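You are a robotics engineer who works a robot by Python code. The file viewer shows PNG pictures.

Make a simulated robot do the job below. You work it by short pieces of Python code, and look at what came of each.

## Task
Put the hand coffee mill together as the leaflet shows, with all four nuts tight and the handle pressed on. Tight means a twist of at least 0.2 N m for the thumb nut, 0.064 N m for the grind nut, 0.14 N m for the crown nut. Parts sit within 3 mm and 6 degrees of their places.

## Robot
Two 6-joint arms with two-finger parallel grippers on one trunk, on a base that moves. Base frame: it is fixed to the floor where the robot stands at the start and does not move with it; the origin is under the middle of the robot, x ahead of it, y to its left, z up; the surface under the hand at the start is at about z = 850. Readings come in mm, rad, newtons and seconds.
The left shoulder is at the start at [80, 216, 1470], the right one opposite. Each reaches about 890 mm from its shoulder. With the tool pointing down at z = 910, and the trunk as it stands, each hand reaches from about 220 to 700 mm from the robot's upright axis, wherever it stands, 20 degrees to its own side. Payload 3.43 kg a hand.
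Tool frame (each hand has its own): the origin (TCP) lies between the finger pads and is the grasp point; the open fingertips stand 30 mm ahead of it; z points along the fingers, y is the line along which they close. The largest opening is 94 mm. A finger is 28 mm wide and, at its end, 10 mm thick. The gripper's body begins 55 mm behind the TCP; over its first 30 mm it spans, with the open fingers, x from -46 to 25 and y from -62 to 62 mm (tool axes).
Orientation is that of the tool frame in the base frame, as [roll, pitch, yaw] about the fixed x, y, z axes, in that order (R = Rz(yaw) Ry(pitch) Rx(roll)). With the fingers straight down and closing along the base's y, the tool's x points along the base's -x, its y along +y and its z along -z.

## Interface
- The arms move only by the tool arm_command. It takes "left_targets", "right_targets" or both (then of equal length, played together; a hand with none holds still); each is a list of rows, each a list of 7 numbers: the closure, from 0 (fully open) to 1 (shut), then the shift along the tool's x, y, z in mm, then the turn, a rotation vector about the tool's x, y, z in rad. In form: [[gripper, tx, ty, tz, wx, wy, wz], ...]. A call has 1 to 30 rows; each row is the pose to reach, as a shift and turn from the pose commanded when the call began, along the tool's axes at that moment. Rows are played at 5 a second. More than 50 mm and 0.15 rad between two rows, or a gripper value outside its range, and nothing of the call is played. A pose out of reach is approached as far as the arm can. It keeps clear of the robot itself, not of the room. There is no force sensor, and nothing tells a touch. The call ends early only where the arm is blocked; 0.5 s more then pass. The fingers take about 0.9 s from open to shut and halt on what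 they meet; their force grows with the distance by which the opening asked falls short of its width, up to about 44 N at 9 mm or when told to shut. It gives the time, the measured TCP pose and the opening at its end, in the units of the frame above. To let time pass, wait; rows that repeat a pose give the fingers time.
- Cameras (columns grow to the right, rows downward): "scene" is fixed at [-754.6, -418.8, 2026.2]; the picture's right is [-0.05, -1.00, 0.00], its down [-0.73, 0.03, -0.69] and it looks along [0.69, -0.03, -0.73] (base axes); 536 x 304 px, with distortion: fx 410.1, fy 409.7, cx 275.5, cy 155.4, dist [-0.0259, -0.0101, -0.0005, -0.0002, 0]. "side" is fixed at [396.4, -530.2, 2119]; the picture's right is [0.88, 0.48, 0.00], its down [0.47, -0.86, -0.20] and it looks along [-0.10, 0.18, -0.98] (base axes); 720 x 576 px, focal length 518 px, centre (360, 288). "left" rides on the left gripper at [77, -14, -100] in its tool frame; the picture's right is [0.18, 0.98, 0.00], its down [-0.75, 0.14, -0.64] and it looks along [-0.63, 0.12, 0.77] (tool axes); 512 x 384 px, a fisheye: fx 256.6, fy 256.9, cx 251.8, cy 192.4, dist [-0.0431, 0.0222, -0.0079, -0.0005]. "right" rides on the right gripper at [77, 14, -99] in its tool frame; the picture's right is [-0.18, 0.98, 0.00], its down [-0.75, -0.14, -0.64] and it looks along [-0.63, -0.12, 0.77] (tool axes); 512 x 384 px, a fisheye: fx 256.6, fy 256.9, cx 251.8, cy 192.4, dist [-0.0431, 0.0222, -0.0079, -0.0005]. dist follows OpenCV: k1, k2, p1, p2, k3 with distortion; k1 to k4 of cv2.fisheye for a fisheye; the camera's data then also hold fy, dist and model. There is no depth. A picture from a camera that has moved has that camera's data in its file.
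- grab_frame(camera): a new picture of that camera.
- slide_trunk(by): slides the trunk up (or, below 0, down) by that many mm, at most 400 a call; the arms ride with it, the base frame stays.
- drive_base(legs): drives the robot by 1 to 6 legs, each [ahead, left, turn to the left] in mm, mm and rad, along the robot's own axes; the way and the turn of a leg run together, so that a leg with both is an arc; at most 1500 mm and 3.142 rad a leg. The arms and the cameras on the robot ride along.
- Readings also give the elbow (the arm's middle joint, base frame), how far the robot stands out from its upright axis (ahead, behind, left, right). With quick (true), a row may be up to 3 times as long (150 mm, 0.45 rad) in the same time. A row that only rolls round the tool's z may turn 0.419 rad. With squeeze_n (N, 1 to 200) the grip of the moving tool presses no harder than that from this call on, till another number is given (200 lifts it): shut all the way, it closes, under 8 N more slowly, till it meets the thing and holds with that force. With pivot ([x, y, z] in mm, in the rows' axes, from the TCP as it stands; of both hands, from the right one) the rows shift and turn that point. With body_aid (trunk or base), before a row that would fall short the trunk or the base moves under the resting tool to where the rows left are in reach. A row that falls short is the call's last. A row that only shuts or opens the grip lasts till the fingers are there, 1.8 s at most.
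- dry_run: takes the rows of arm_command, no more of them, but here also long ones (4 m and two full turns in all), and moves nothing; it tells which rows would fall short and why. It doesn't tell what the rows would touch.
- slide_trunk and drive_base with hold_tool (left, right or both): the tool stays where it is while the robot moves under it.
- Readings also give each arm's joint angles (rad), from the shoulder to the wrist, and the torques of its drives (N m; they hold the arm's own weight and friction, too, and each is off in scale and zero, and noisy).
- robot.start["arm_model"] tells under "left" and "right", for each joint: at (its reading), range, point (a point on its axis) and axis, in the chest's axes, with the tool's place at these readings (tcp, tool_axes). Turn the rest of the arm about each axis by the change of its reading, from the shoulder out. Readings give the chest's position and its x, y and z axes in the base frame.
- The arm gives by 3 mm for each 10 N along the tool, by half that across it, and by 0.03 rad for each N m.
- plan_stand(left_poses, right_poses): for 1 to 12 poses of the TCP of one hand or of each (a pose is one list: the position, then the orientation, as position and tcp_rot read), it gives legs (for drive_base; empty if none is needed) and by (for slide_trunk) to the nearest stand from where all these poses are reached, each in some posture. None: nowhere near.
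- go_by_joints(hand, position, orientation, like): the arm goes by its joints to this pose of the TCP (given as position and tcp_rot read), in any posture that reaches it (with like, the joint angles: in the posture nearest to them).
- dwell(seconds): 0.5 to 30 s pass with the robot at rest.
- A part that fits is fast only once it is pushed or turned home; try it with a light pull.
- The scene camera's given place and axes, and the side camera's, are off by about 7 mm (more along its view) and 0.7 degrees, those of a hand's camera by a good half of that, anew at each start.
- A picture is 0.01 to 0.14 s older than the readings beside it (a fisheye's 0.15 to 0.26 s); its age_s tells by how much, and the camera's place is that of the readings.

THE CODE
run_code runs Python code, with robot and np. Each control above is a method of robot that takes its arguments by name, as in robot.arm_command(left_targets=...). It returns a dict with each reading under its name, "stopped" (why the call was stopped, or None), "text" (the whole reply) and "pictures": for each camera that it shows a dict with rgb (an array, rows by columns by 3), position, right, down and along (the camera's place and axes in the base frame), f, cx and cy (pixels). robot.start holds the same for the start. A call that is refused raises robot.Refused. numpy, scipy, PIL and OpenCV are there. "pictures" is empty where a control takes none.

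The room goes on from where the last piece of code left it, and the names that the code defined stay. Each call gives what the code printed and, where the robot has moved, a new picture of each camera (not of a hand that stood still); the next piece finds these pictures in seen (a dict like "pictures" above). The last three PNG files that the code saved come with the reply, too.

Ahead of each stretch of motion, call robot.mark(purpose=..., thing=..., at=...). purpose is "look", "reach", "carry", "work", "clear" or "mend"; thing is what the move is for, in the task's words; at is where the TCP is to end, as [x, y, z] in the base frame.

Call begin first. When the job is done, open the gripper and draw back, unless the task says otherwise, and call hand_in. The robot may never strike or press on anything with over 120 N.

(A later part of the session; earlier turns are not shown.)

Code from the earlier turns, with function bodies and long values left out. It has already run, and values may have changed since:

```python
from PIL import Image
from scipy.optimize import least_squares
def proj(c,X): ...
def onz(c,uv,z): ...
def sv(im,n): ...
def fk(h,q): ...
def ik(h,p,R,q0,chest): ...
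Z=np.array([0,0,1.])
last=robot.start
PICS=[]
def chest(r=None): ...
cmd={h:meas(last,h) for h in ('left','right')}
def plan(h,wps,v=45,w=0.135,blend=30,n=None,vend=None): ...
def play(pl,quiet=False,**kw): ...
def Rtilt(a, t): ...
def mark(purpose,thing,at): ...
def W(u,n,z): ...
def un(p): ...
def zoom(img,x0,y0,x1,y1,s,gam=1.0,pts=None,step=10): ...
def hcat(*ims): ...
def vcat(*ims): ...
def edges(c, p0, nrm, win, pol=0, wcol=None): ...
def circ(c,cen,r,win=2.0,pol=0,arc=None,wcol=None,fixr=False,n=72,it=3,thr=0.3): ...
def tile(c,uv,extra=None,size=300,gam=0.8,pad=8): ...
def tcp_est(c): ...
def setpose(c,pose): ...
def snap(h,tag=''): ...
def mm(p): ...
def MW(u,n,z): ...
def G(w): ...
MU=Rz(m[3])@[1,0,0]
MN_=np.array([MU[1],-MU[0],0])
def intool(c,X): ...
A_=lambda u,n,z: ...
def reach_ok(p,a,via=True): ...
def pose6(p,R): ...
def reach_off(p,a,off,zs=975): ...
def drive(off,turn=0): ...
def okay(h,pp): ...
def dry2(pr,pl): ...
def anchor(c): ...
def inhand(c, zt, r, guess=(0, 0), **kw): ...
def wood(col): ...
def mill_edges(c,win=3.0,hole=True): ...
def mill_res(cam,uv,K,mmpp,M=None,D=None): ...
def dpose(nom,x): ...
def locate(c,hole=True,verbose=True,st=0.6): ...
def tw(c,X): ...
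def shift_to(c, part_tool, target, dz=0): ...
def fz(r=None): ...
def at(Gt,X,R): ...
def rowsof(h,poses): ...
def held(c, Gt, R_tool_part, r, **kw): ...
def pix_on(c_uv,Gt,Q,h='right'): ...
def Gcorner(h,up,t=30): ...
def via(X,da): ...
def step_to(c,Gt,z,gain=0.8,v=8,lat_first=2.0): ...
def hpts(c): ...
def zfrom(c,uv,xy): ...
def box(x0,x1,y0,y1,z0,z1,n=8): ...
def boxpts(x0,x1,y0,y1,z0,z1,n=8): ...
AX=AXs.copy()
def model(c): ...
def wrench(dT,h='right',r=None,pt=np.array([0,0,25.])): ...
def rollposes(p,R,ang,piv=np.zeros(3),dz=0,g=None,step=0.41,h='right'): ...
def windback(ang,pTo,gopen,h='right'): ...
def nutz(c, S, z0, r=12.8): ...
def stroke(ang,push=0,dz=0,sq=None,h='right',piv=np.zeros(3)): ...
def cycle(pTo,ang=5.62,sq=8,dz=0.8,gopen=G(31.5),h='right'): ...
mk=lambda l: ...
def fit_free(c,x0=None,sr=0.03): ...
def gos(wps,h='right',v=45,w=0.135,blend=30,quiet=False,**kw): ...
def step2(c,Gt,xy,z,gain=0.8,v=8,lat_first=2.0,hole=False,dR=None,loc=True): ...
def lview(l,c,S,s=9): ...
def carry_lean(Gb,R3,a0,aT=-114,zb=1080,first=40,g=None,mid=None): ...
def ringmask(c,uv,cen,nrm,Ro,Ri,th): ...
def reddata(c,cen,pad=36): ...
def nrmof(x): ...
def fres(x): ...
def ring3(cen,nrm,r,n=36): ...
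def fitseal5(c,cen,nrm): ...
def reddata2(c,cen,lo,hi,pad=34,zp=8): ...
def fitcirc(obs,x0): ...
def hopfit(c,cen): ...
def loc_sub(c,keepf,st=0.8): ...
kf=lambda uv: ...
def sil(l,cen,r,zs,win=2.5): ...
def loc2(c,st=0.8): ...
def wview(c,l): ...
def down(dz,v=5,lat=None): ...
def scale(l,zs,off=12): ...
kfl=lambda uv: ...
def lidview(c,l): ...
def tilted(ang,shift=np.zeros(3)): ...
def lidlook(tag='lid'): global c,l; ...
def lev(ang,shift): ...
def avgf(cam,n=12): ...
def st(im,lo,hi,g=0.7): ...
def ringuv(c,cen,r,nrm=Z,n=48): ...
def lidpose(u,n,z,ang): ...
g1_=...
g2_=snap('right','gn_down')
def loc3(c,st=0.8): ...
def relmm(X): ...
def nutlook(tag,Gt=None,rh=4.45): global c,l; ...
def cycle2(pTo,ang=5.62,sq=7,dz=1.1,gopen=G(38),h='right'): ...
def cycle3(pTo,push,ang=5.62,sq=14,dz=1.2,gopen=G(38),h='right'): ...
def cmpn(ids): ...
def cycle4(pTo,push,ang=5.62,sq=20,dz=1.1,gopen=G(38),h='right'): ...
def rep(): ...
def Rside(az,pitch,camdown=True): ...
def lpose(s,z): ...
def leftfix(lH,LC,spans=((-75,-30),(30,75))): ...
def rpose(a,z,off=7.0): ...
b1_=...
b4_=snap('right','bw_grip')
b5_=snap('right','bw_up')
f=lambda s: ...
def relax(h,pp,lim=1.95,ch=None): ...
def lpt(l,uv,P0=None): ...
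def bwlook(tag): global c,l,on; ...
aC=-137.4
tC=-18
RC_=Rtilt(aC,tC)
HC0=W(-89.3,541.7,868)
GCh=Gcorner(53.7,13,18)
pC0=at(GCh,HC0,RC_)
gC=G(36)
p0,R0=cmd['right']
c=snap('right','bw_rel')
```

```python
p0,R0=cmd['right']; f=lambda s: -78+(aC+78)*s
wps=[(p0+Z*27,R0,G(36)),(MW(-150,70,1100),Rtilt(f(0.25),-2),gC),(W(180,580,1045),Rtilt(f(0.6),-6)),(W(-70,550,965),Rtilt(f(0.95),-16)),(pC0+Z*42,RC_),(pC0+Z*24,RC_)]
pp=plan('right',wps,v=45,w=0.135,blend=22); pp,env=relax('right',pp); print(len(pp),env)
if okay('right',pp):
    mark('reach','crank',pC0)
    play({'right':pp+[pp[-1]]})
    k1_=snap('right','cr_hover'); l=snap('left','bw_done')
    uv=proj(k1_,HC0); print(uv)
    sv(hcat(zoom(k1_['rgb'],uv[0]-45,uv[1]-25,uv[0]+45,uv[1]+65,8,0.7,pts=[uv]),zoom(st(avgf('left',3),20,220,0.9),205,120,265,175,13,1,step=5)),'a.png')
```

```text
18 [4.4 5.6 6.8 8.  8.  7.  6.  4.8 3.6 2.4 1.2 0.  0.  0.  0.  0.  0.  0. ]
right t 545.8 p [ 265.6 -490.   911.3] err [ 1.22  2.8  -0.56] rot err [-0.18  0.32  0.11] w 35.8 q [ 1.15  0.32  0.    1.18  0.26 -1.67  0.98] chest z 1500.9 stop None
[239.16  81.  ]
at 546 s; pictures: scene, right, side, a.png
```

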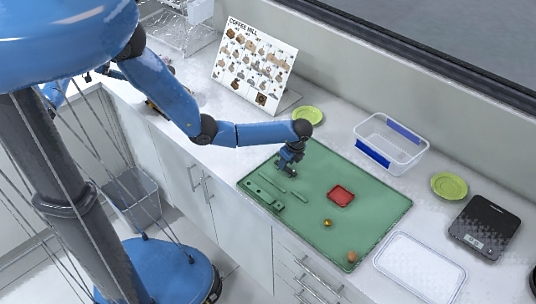

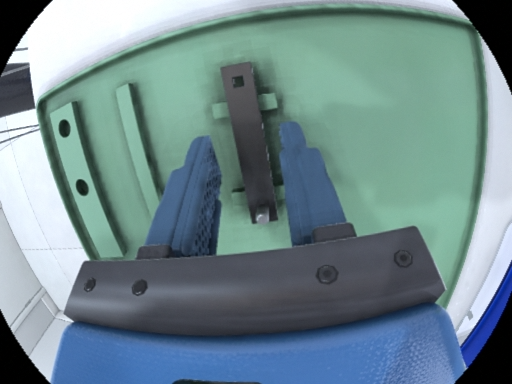

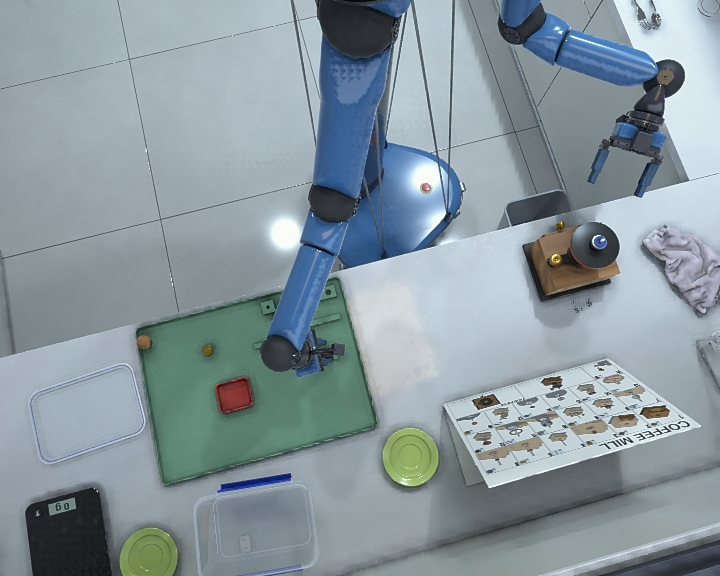

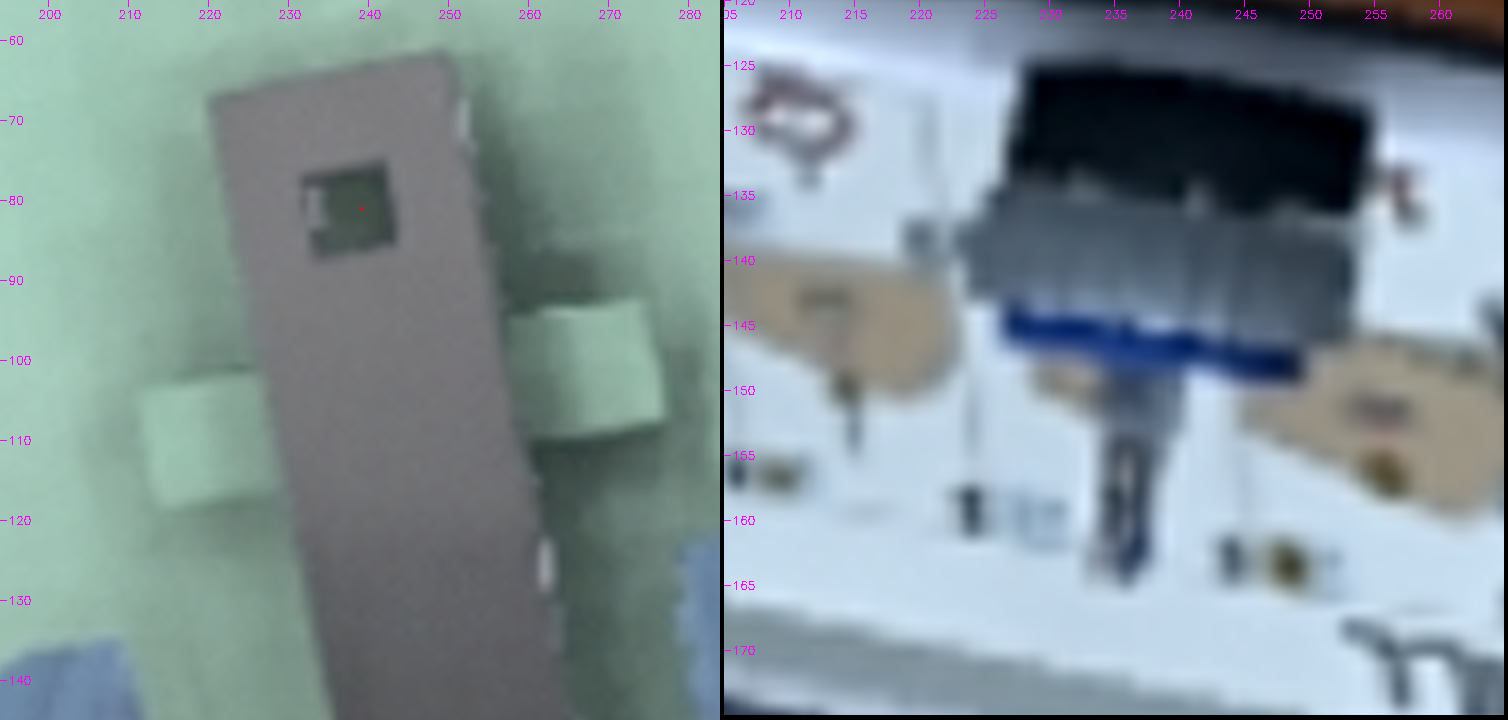

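```python
def sqfit(c,cen,ang,h,win=1.2,pol=0,it=3):
    # fit a square (centre, angle, half side) in a level plane
    cen=np.array(cen,float)
    for k in range(it):
        e=[np.array([np.cos(np.radians(ang+90*j)),np.sin(np.radians(ang+90*j)),0]) for j in range(4)]
        Pn=[];Dn=[];J=[]
        for j in range(4):
            for t in np.linspace(-0.65,0.65,7): Pn.append(cen+e[j]*h+e[(j+1)%4]*h*t); Dn.append(e[j]); J.append(j)
        Pn,Dn,J=map(np.array,(Pn,Dn,J)); tt,st_,ok=edges(c,Pn,Dn,win,pol,None); X=(Pn+Dn*tt[:,None])[ok]; J=J[ok]
        f=lambda x: ((X[:,0]-x[0])*np.cos(np.radians(x[2]+90*J))+(X[:,1]-x[1])*np.sin(np.radians(x[2]+90*J)))-x[3]
        s=least_squares(f,[cen[0],cen[1],ang,h],loss='cauchy',f_scale=0.2); cen[:2]=s.x[:2]; ang,h=s.x[2:]
    return dict(c=cen,ang=ang,h=h,uv=proj(c,X),rms=np.abs(f(s.x)).mean())
def barfit(c,cen,ang,ss,hw=9.3,win=2.0):
    e=np.array([np.cos(np.radians(ang)),np.sin(np.radians(ang)),0]); n=np.cross(Z,e); out=[]; uv=[]
    for sg in (1,-1):
        Pn=np.array([cen+e*s+n*hw*sg for s in ss]); tt,st_,ok=edges(c,Pn,np.tile(n*sg,(len(ss),1)),win,1,None)
        y=(hw+tt)*sg; k=least_squares(lambda x:(x[0]+x[1]*np.array(ss)-y)[ok],[hw*sg,0],loss='cauchy',f_scale=0.2).x; out.append(k); uv.append(proj(c,(Pn+n*sg*tt[:,None])[ok]))
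    return dict(off=(out[0][0]+out[1][0])/2,w=out[0][0]-out[1][0],ang=ang+np.degrees((out[0][1]+out[1][1])/2),taper=out[0][1]-out[1][1],uv=np.vstack(uv))
q1=sqfit(k1_,onz(k1_,np.array([237.7,81.2]),868),42.6,3.25); print(un(q1['c']),q1['ang'],q1['h'],q1['rms'])
bf=barfit(k1_,q1['c'],42.6,np.arange(-85,8,2.)); print({k:v for k,v in bf.items() if k!='uv'})
ims=[tile(k1_,bf['uv'],[q1['uv']],size=700,pad=12)]
for p in (g1_,g2_,PICS[190]):
    q=sqfit(p,q1['c'],42.6,3.25,win=1.8); print(p['id'],un(q['c']),round(q['ang'],1),round(q['h'],2),un(p['position']).round()); ims.append(tile(p,q['uv'],size=230,pad=14))
sv(hcat(ims[0],vcat(*ims[1:])),'a.png')
```

```text
[-89.27 540.77 868.  ] 42.7451368853892 3.2372188764952 0.10287576829150769
{'off': np.float64(0.020249185034742823), 'w': np.float64(17.496797518792672), 'ang': np.float64(43.13486974613672), 'taper': np.float64(0.0043144052054425635)}
280 [-89.81 541.25 868.  ] 43.6 2.82 [-154.  420.  997.]
282 [-91.08 541.1  868.  ] 38.6 2.85 [-151.  418.  974.]
190 [-91.08 541.17 868.  ] 46.7 2.84 [-266.  538.  996.]
at 546 s; pictures: a.png
```

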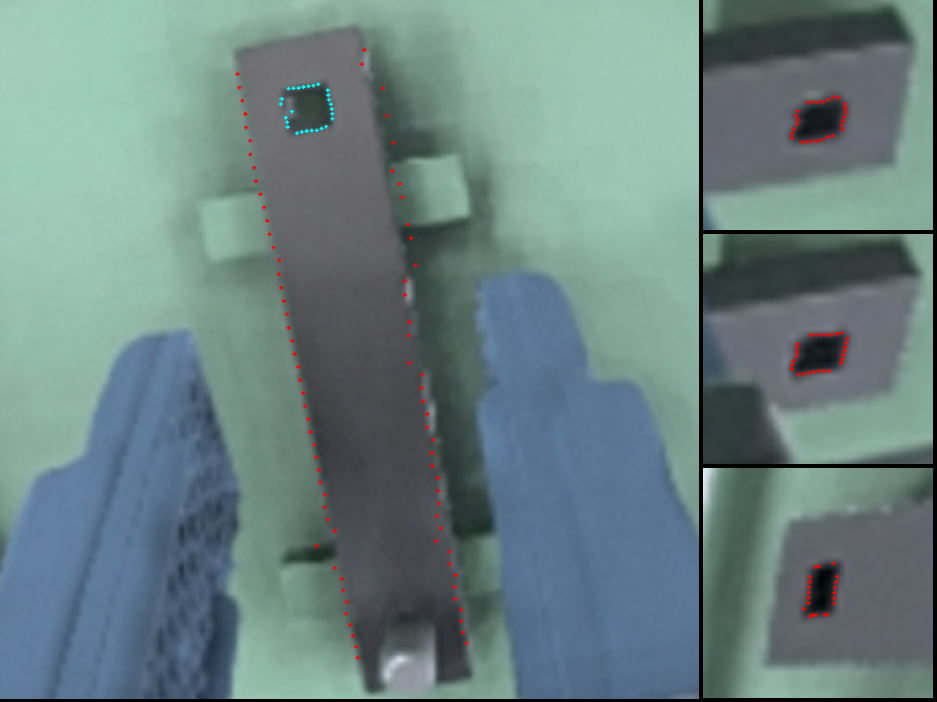

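```python
e=(tw(k1_,GCh)-q1['c'])*[1,1,0]; print(e)
base=k1_['cmd'][0]-e*0.7; base[2]=pC0[2]+0.3
gos([(base+Z*12,RC_,G(33)),(base,RC_,G(29))],v=13,blend=4)
k2_=snap('right','cr_down')
q2=sqfit(k2_,q1['c'],42.8,3.2,win=1.8); print(un(q2['c']),q2['ang'],q2['h'],intool(k2_,q2['c']),GCh)
sv(zoom(k2_['rgb'],180,60,320,240,4.5,0.7,pts=[q2['uv']]),'a.png')
```

```text
[1.5  0.84 0.  ]
right t 546.8 p [ 265.2 -491.9  886.4] err [ 1.87  1.49 -1.76] rot err [ 0.01 -0.29  0.25] w 28.7 q [ 1.16  0.34  0.    1.06  0.26 -1.58  0.95] chest z 1500.9 stop None
[-89.71 541.7  868.  ] 42.588522041634086 3.2510546993136975 [39.53 -0.36 33.06] [41.09  0.   34.23]
at 547 s; pictures: scene, right, side, a.png
```

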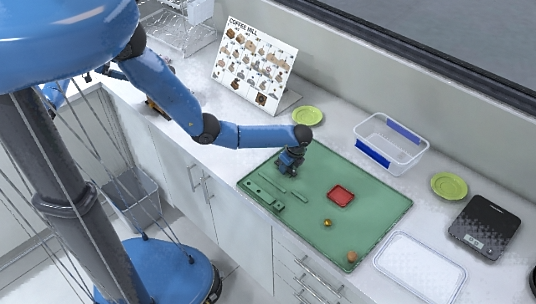

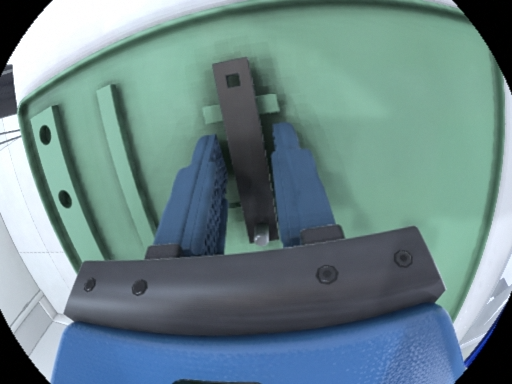

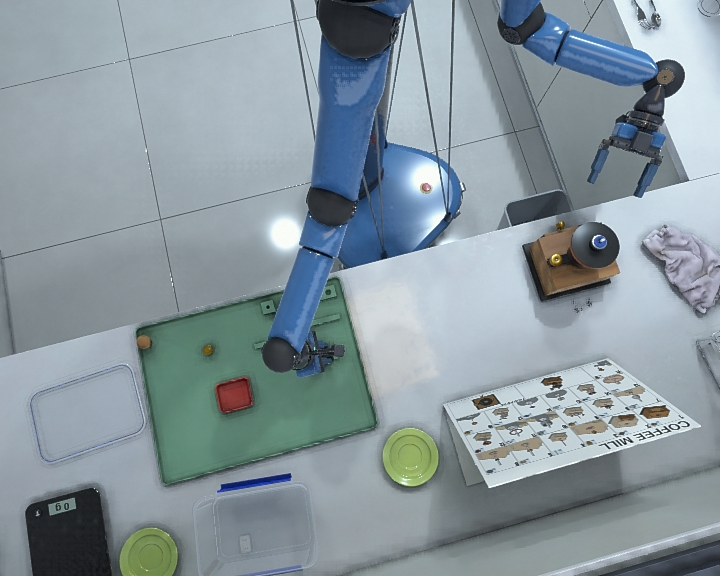

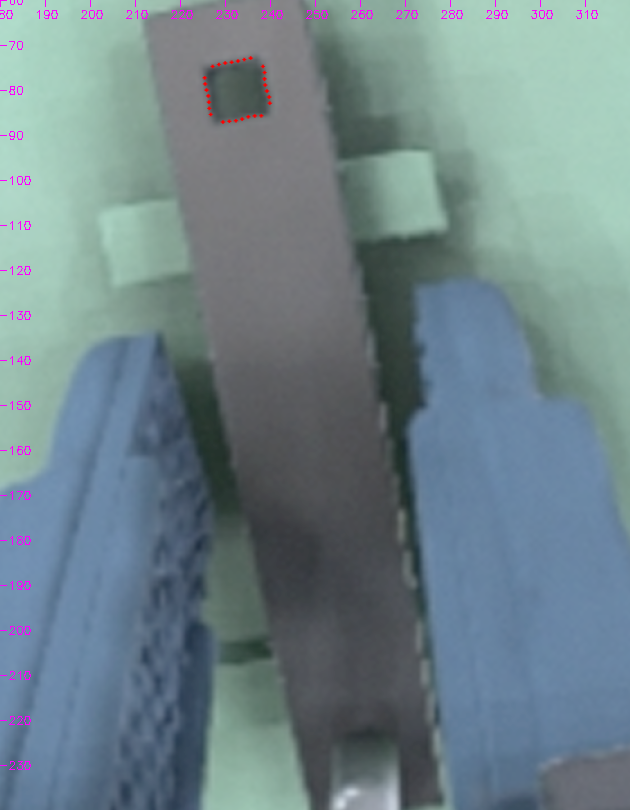

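```python
play({'right':[(cmd['right'][0],RC_,1.0)]},squeeze_n=35)
k3_=snap('right','cr_grip'); q3=sqfit(k3_,q2['c'],42.8,3.2,win=1.5); GCk=intool(k3_,q3['c']); QCk=k3_['pose'][1].T; print(un(q3['c']),q3['ang'],q3['h'],GCk,last['right_width'])
SX=AX*[1,1,0]+np.array([-0.8,0.2,0]); aT=-136.6; RM=Rtilt(aT,tC)
pOver=at(GCk,SX+Z*1082,RM); p0,R0=cmd['right']
wps=[(p0+Z*40,RC_),(W(-90,555,975),RC_),(W(170,580,1045),RM),(MW(-215,75,1100),RM),(pOver+MW(-50,22,3)-MW(0,0,0),RM),(pOver,RM)]
pp=plan('right',wps,v=45,w=0.135,blend=22); pp,env=relax('right',pp); print(len(pp),env)
for p,R,g in pp[-6:]: print(mm(p+R@GCk).round())
if 14<last['right_width']<19 and okay('right',pp):
    mark('carry','crank',pOver-Z*31)
    play({'right':pp+[pp[-1]]})
    c=snap('right','cr_over'); l=snap('left','cr_over')
    sv(hcat(zoom(c['rgb'],195,45,275,125,9,0.7),zoom(l['rgb'],140,115,280,215,7,0.8,step=10)),'a.png')
```

```text
right t 547.6 p [ 264.9 -491.3  887.5] err [ 1.57  2.09 -0.66] rot err [ 0.09 -0.22  0.29] w 17.2 q [ 1.16  0.34  0.    1.06  0.26 -1.58  0.95] chest z 1500.9 stop None
[-89.47 541.55 868.  ] 41.69411567082638 3.310101056912112 [39.64 -0.3  33.87] 17.2
17 [0. 0. 0. 0. 0. 0. 0. 0. 0. 0. 0. 1. 0. 0. 0. 0. 0.]
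[-176.   77. 1076.]
[-136.   60. 1081.]
[ -96.   42. 1083.]
[ -56.   24. 1084.]
[ -18.    7. 1083.]
[  -0.   -0. 1082.]
right t 551.7 p [ 663.5  -27.8 1100.6] err [ 0.9   3.45 -1.36] rot err [ 0.06 -0.01  0.21] w 17.2 q [-0.28  0.39  0.    1.67  0.22 -1.82  2.47] chest z 1500.9 stop None
at 552 s; pictures: scene, right, side, a.png
```

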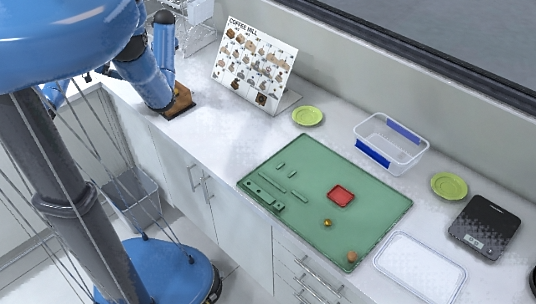

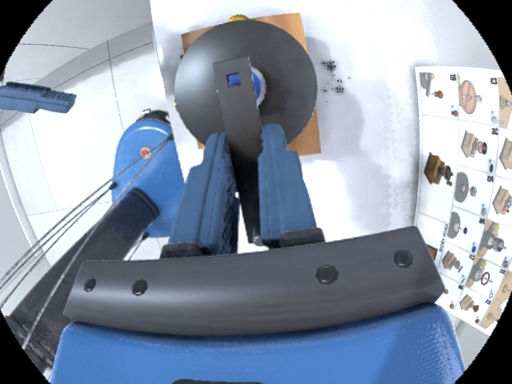

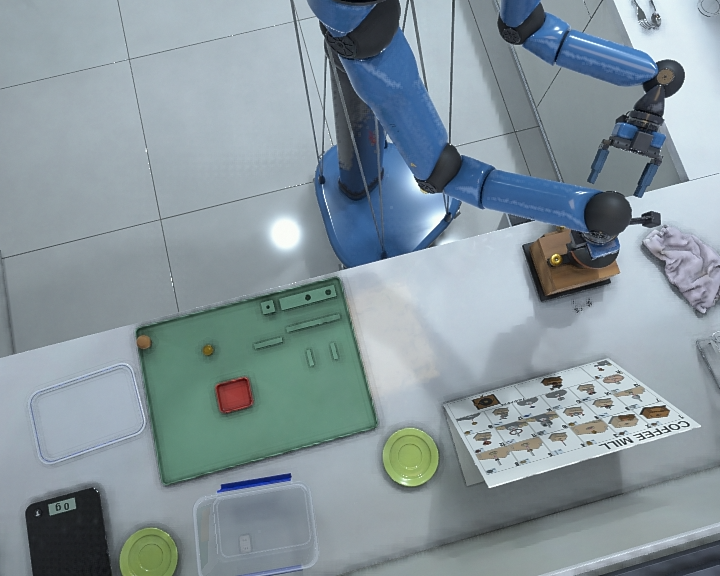

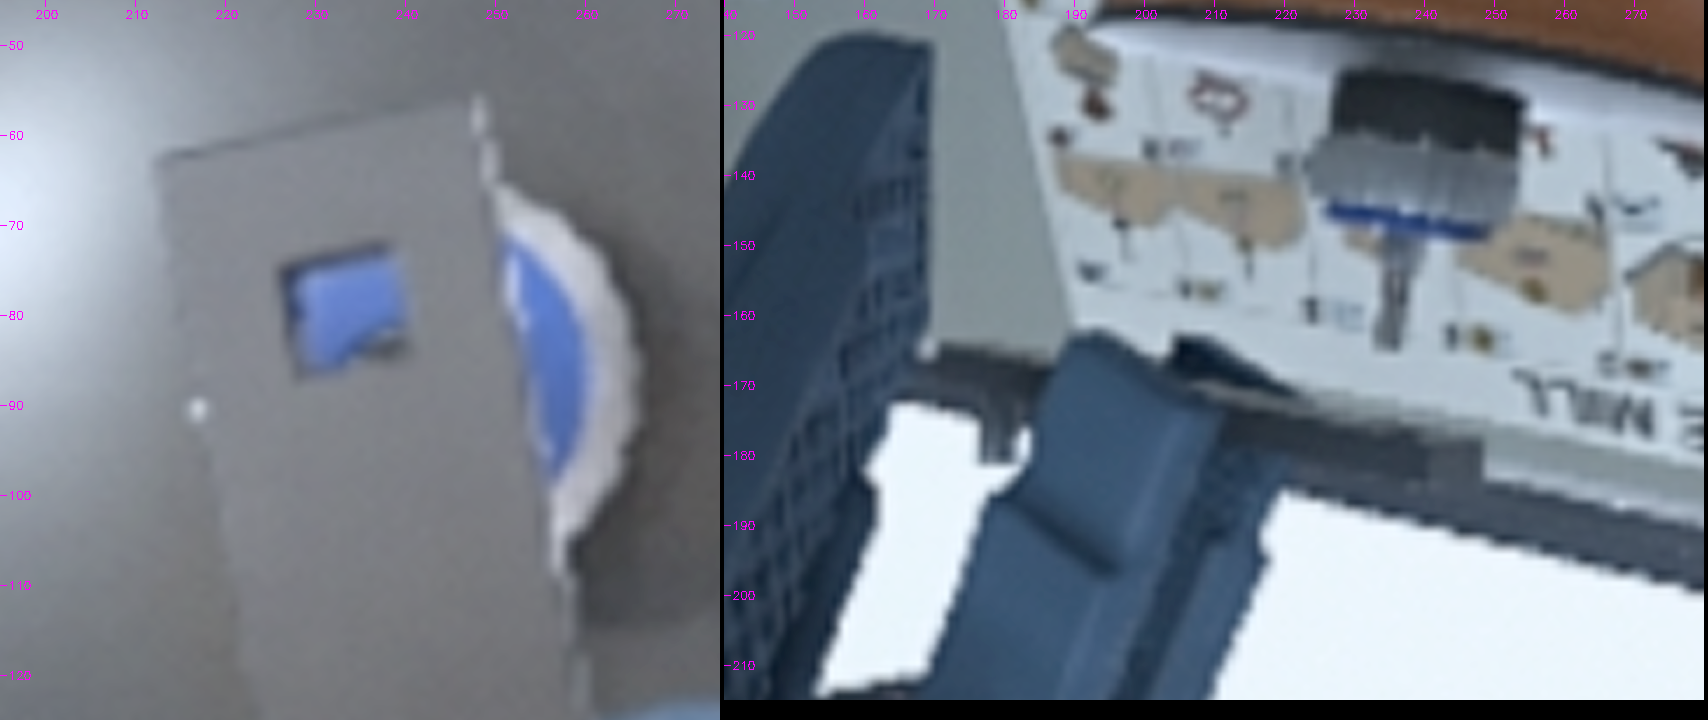

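```python
def loc4(c,st=0.8):
    setpose(c,tcp_est(c))
    def k(uv):
        a=np.linalg.norm((onz(c,uv,1019)-AX)[:,:2],axis=1)>56.5
        return a&(uv[:,1]<225)&~((uv[:,0]>160)&(uv[:,0]<325)&(uv[:,1]>120))
    return loc_sub(c,k,st)
def crmeas(c):
    c=loc4(c); X=tw(c,GCk)
    on=circ(c,SX+Z*1041.5,15.85,3.0,arc=[(-100,10)],fixr=True); ow=circ(c,SX+Z*1044.3,12.9,2.5,arc=[(-95,0)],fixr=True); oe=circ(c,SX+Z*1019.8,53.4,3.0,arc=[(-80,170)])
    for nm,o in (('nut',on),('washer',ow),('lid',oe)): print(nm,(o['c']-AX).round(2),'hole rel',(X-o['c'])[:2].round(2),round(o['r'],2),round(o['rms'],2))
    print('hole',(X-AX).round(2),'cam',(c['position']-AX).round(1))
    return on,ow,oe
on,ow,oe=crmeas(c)
sv(zoom(c['rgb'],170,15,325,160,6,0.7,pts=[on['uv'],ow['uv'],oe['uv'],proj(c,tw(c,GCk)),proj(c,on['c']*[1,1,0]+Z*1063)]),'a.png')
```

```text
dp [ 1.46  0.49 -0.23] [28  0 11  5] mad 0.14
nut [  -0.73    1.06 1041.5 ] hole rel [2.82 2.2 ] 15.85 0.16
washer [   1.24   -1.36 1044.3 ] hole rel [0.84 4.62] 12.9 0.29
lid [  -0.2     1.27 1019.8 ] hole rel [2.28 1.98] 53.14 0.19
hole [   2.08    3.25 1080.85] cam [   5.5  -13.6 1208.3]
at 552 s; pictures: a.png
```

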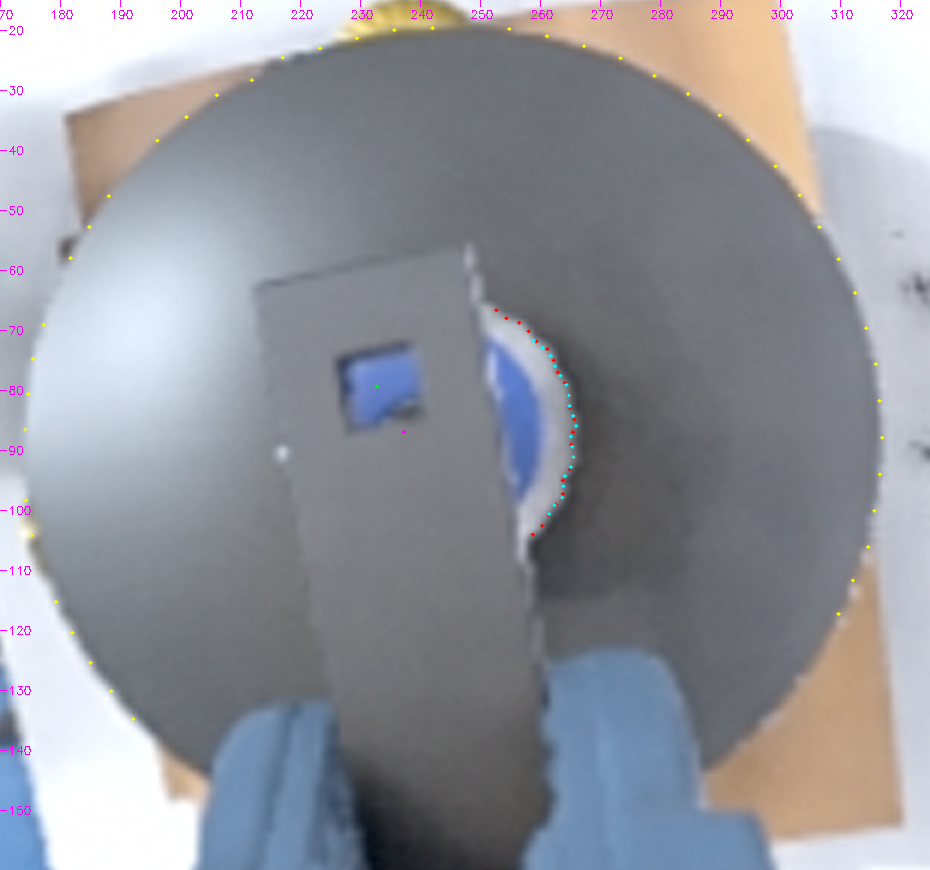

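```python
p0,R0=cmd['right']; p1=p0-np.array([2.7,2.2,0])*0.8
gos([(p1-Z*2,),(p1-Z*7.5,)],v=4,blend=1); T0=fz()
def crlook(tag):
    global c,l
    c=snap('right',tag); l=snap('left',tag); c=loc4(c); X=tw(c,GCk); print('hole',(X-AX).round(2),'F',wrench(fz()-T0),'dT6',(fz()-T0)[6].round(2),'cmd',(cmd['right'][0]+cmd['right'][1]@GCk-AX).round(2))
    ex=proj(c,np.array([X*[1,1,0]+Z*z for z in (X[2],1063.5,1051.5)])); print(ex.round(1))
    sv(hcat(zoom(st(avgf('right',3),20,230,0.9),213,60,253,100,18,1,step=5,pts=[ex[0],ex[1],ex[2]]),zoom(st(avgf('left',3),20,220,0.9),195,130,265,185,13,1,step=5)),'a.png')
crlook('cr_near')
```

```text
right t 552.6 p [ 663.7  -31.4 1092.7] err [ 3.26  1.61 -1.76] rot err [ 0.06 -0.01  0.21] w 17.2 q [-0.27  0.38  0.    1.66  0.22 -1.8   2.46] chest z 1500.9 stop None
dp [-0.19  0.65  0.26] [21  0 11  4] mad 0.09
hole [   0.12    0.54 1072.7 ] F [0. 0. 0.] dT6 0.0 cmd [  -2.96   -1.56 1074.5 ]
[[232.7  79.3]
 [234.9  80.1]
 [237.4  81. ]]
at 553 s; pictures: scene, right, side, a.png
```

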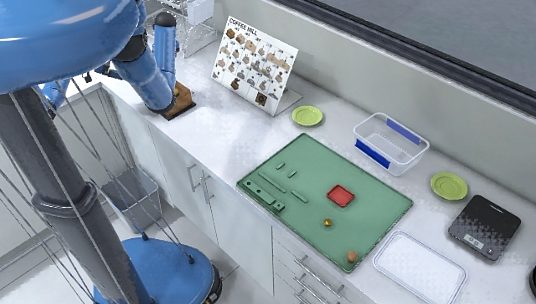

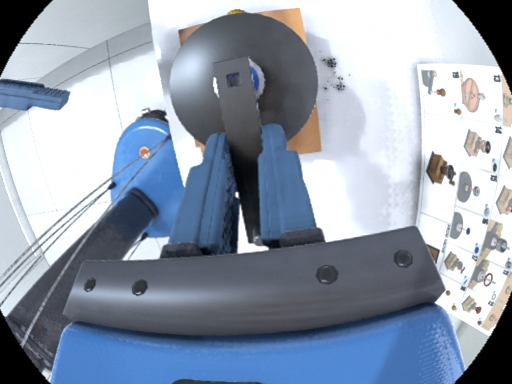

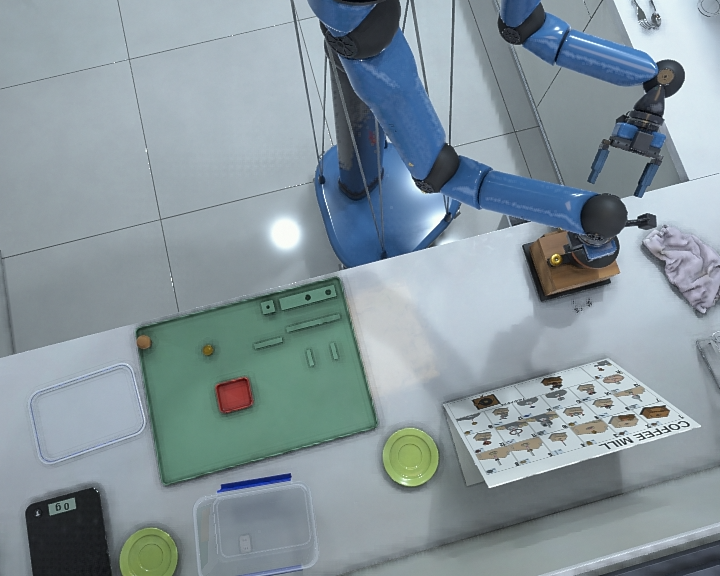

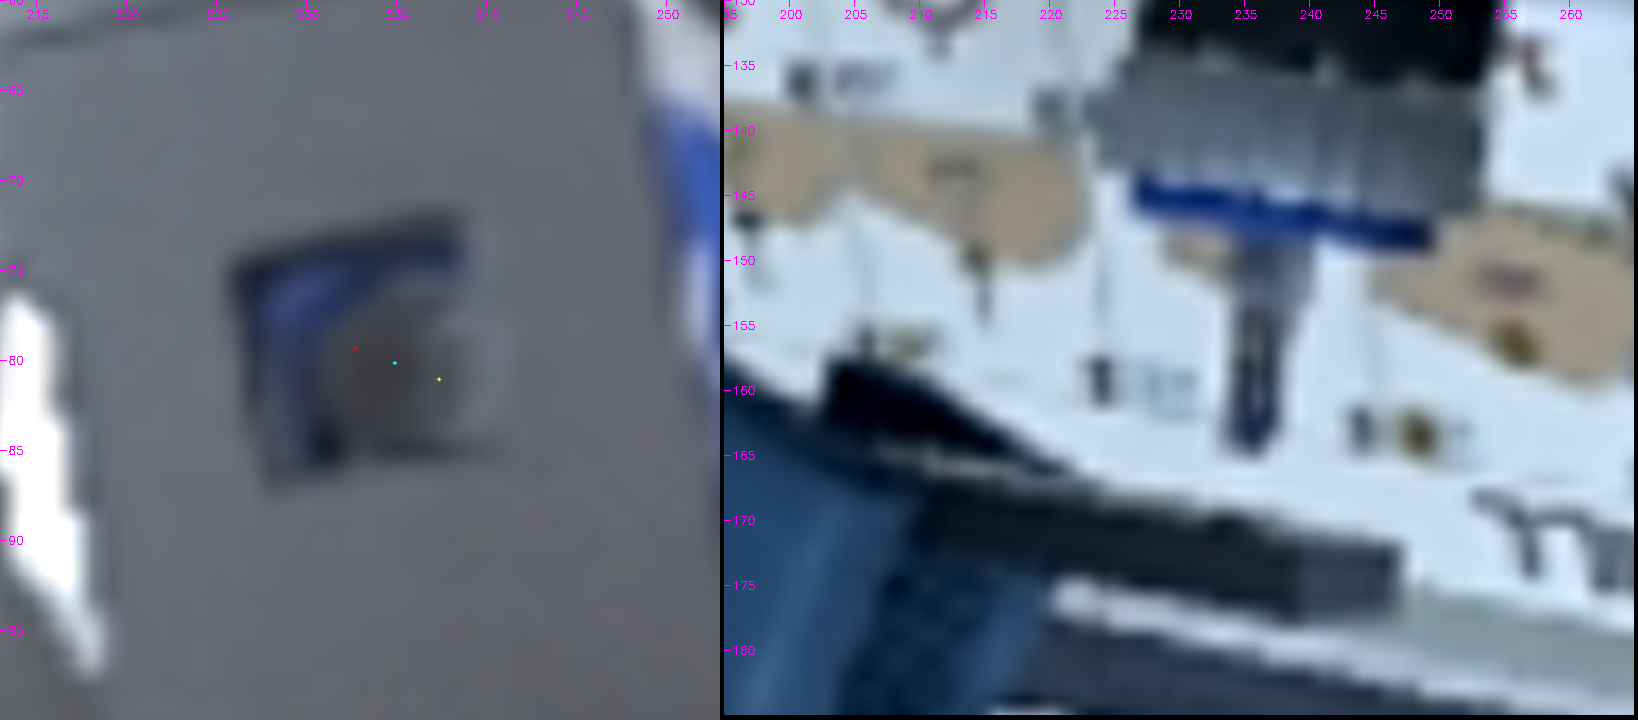

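```python
p0,R0=cmd['right']; p1=p0-MU*0.4
gos([(p1-Z*2,),(p1-Z*9,)],v=3,blend=1,quiet=True); F=wrench(fz()-T0); print(F)
if F[2]<2.5: down(6,v=3)
crlook('cr_in')
```

```text
[-0.2  0.2  0.2]
down 6 F [-0.1  0.1  0.4] z 1077.9 cmd 1079.5
dp [-0.    0.7   0.12] [10  0  9  3] mad 0.11
hole [  -1.07    0.51 1058.5 ] F [-0.1  0.1  0.4] dT6 0.02 cmd [  -3.25   -1.83 1059.5 ]
[[232.7  79.3]
 [231.4  78.9]
 [234.4  79.9]]
at 555 s; pictures: scene, right, side, a.png
```

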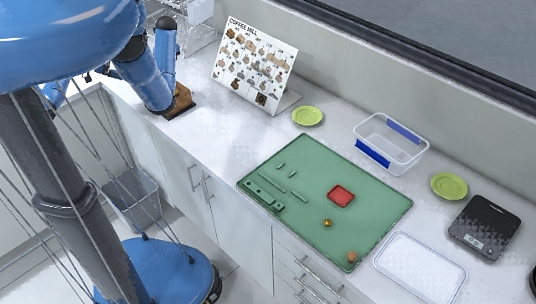

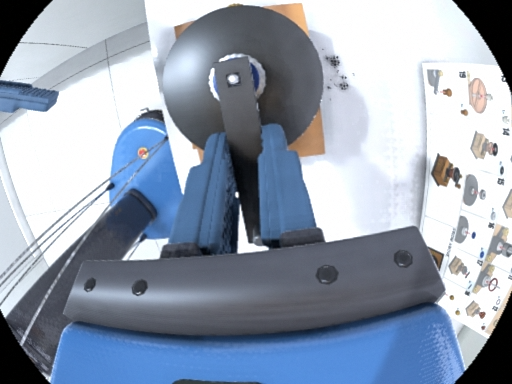

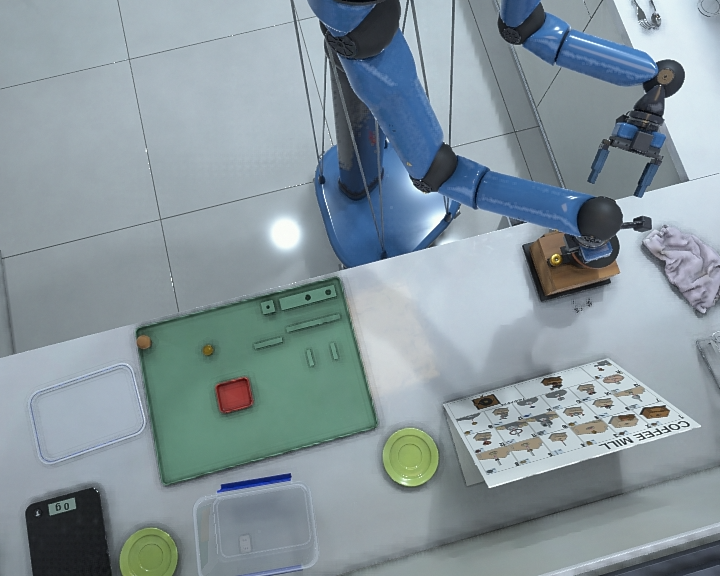

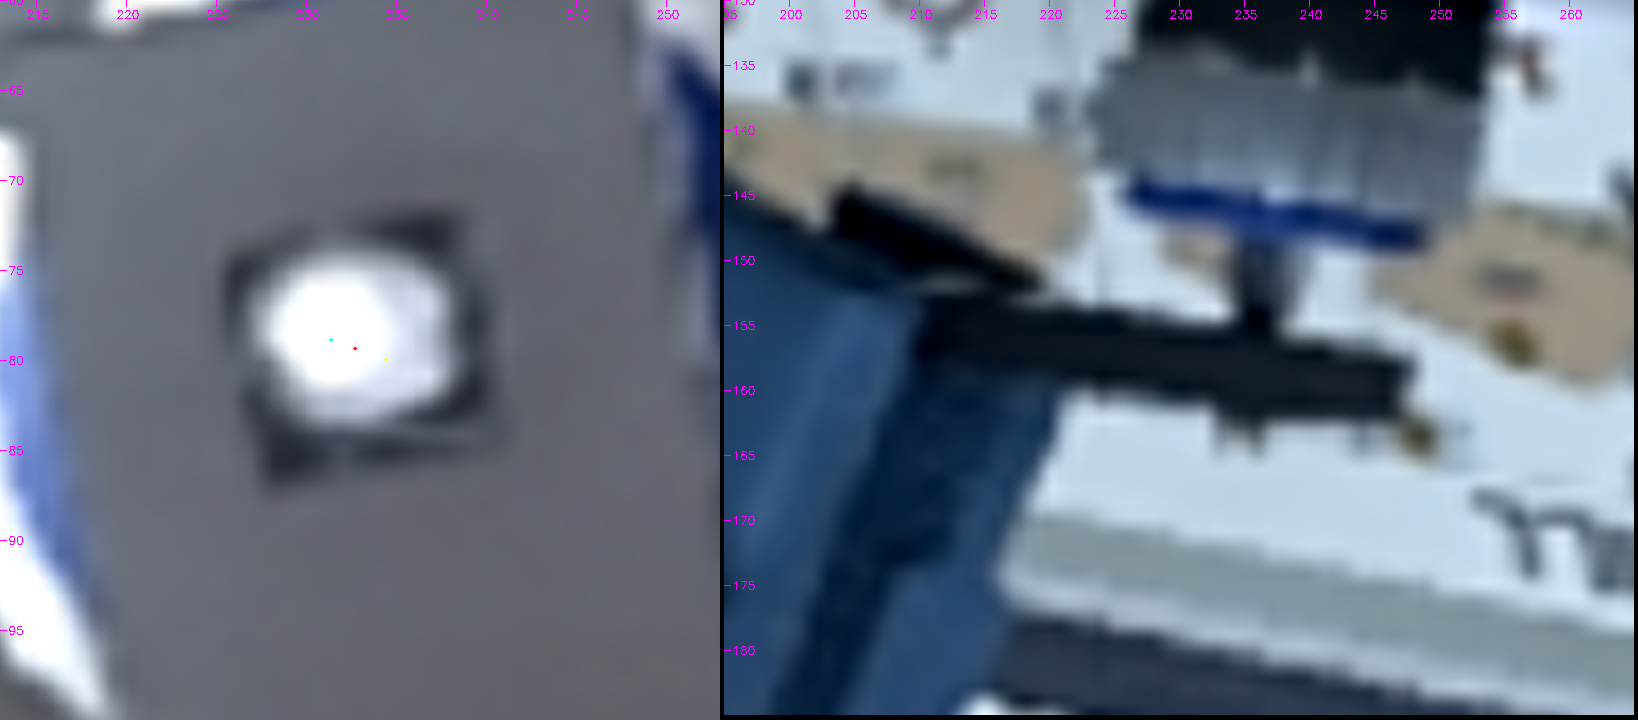

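```python
F=down(5.0,v=2.5)
if F[2]<2.0: F=down(4.5,v=2.5)
crlook('cr_in2')
```

```text
down 5.0 F [0.1 0.3 0. ] z 1075.4 cmd 1074.5
down 4.5 F [1.1 0.4 3.2] z 1070.6 cmd 1070.0
dp [-0.14  1.76 -0.22] [3 0 9 2] mad 0.20
hole [  -0.21   -0.04 1050.96] F [1.1 0.4 3.2] dT6 0.01 cmd [  -3.25   -1.83 1050.  ]
[[232.7  79.3]
 [229.2  77.8]
 [232.6  79.3]]
at 557 s; pictures: scene, right, side, a.png
```

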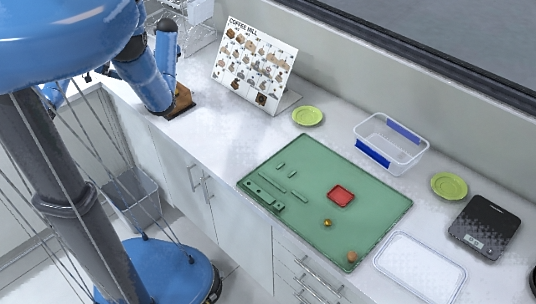

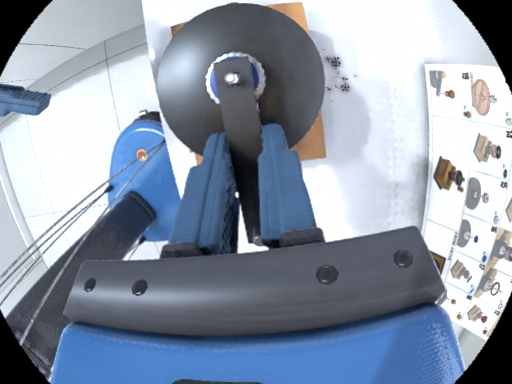

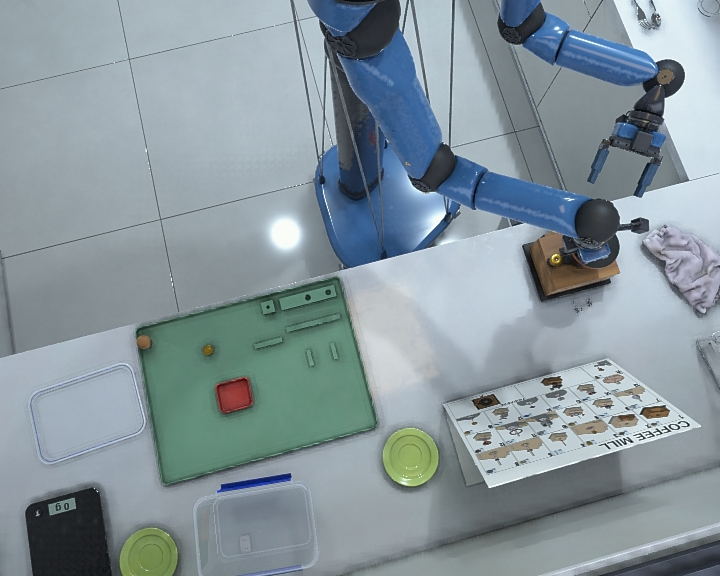

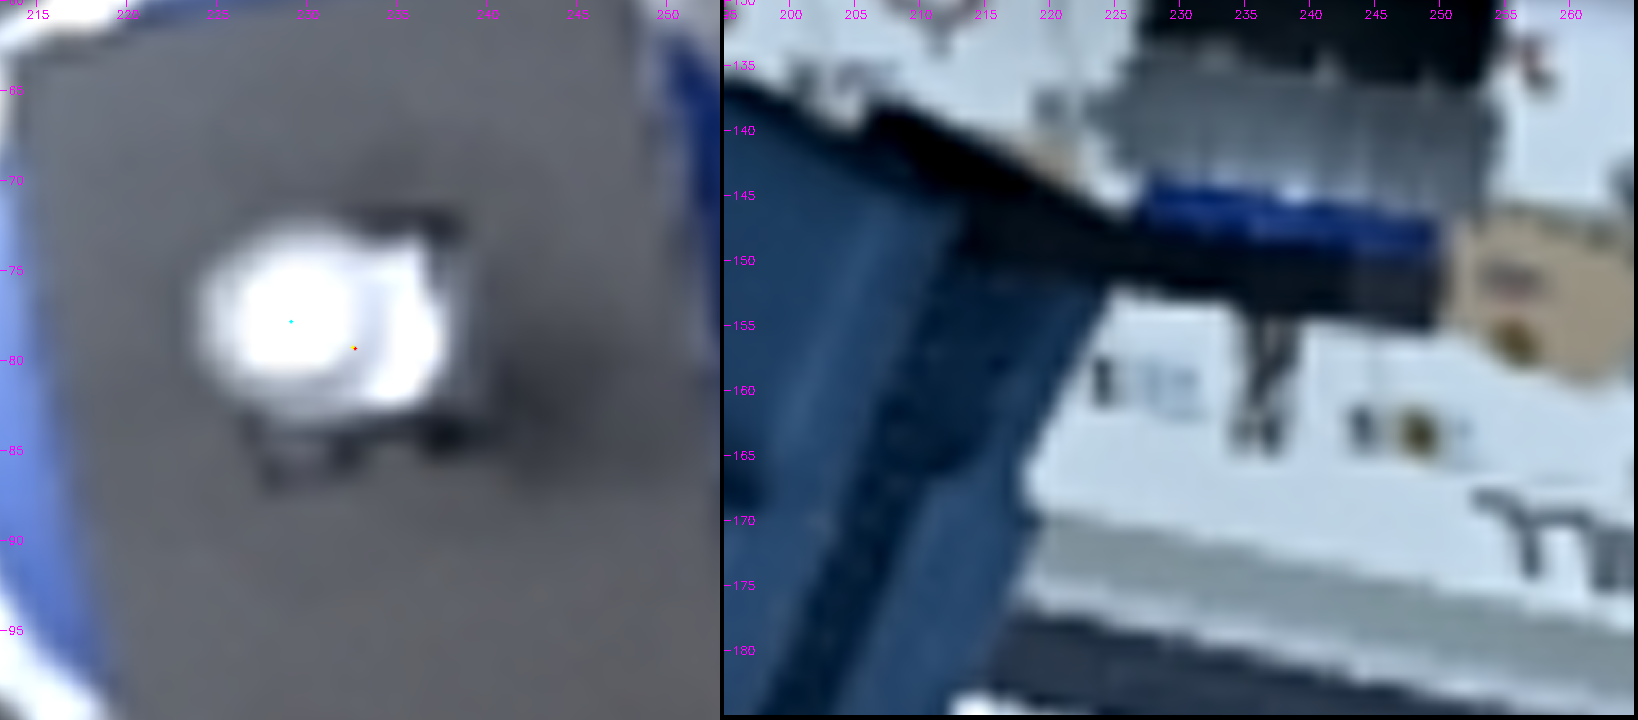

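```python
RLc=np.stack([MU,Z,MN_],1); print(np.linalg.det(RLc))
ch=chest()
for s in (-45,12):
    p=at([0,0,30],MW(-64,s,1047),RLc); q,e=ik('left',p,RLc,np.array([0,0,0,1.5,1.6,-0.5,0.]),ch); pts=fk('left',q)[2]
    print(q.round(2),'e %.1f'%e,'elb',np.round(ch[0]+ch[1]@pts[3]),'wr',np.round(ch[0]+ch[1]@pts[5]))
q,e=ik('left',p,RLc,np.array([0,0,0,1.5,1.6,-0.5,0.]),(ch[0]-Z*130,ch[1])); print('trunk -130',q.round(2),e)
p0,R0=cmd['right']; mark('clear','crank',p0+Z*35)
play({'right':[(p0+Z*1.0,R0,G(32)),(p0+Z*1.5,R0,G(32)),(p0+Z*1.5,R0,G(32)),(p0+Z*4,R0,G(32))]},quiet=True)
c=snap('right','cr_rel'); l=snap('left','cr_rel')
sv(hcat(zoom(c['rgb'],185,45,295,250,3.5,0.7),zoom(l['rgb'],150,115,280,185,10,0.8,step=10)),'a.png')
```

```text
1.0
[-0.46 -0.22  0.    1.61  2.66 -0.2   2.05] e 0.0 elb [ 231.  366. 1139.] wr [ 460.  163. 1047.]
[-0.48 -0.06  0.    1.46  2.72 -0.19  1.99] e 0.0 elb [ 273.  328. 1137.] wr [ 499.  121. 1047.]
trunk -130 [-0.54 -0.09  0.    1.89  2.86  0.21  1.84] 15.83316211482266
at 558 s; pictures: scene, right, side, a.png
```

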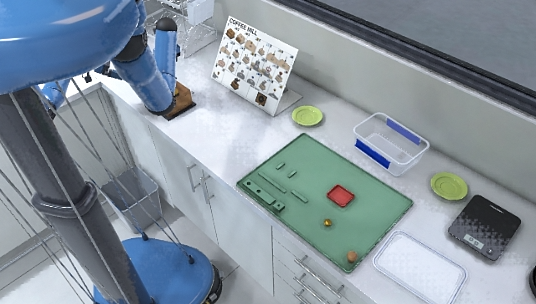

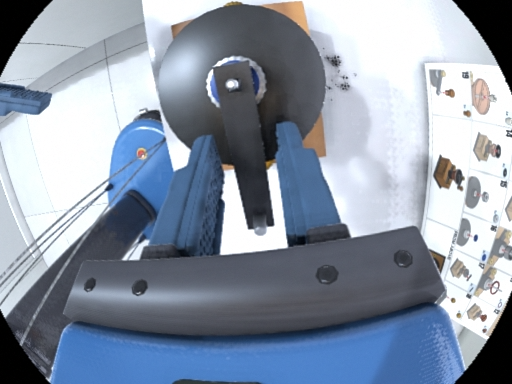

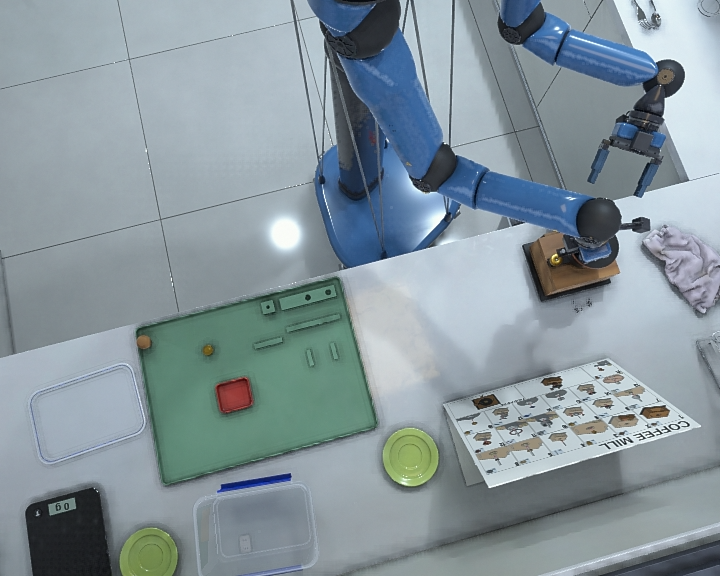

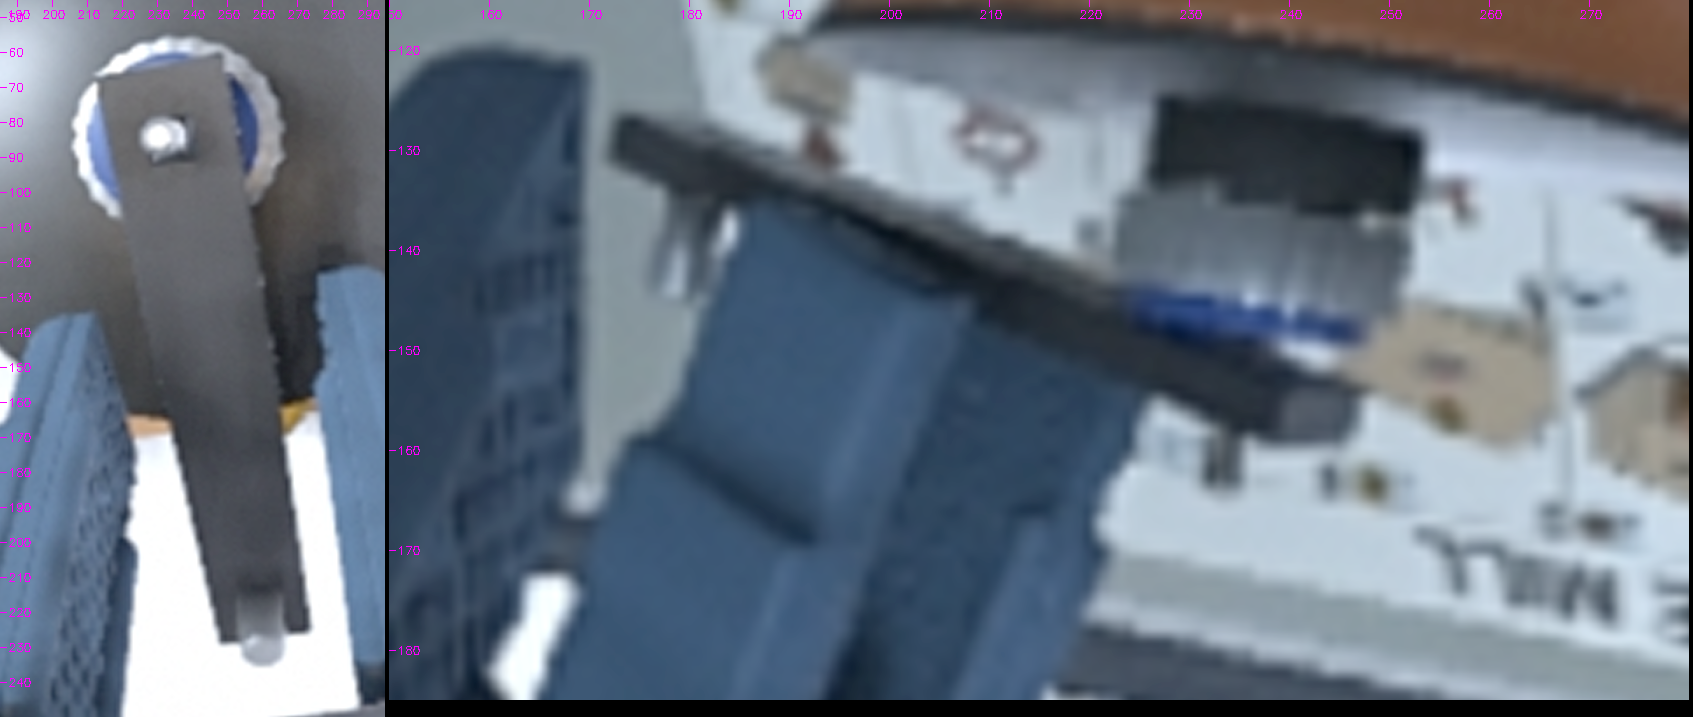

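```python
XK=W(-400.8,467.4,853.2); ims=[]
for p in (b1_,b4_,b5_,PICS[72],PICS[69],PICS[81],PICS[17],PICS[190]):
    uv=proj(p,np.array([XK,XK+Z*21])); m=uv.mean(0); h=int(30*256/np.linalg.norm(p['position']-XK)*0.75)+4
    print(p['id'],un(p['position']).round())
    ims.append(zoom(p['rgb'],int(m[0])-h,int(m[1])-h,int(m[0])+h,int(m[1])+h,360/(2*h),0.8,pts=[uv],step=0)[:358,:358])
sv(vcat(hcat(*ims[:4]),hcat(*ims[4:])),'a.png')
sv(np.ascontiguousarray(np.rot90(zoom(PICS[11]['rgb'],130,60,330,200,6,1.0,step=0),2)),'b.png')
```

```text
324 [-476.  320. 1018.]
328 [-474.  321.  975.]
329 [-474.  321. 1045.]
72 [-458.  402. 1000.]
69 [-457.  407. 1026.]
81 [-359.  406. 1032.]
17 [-396.  590. 1003.]
190 [-266.  538.  996.]
at 558 s; pictures: a.png, b.png
```

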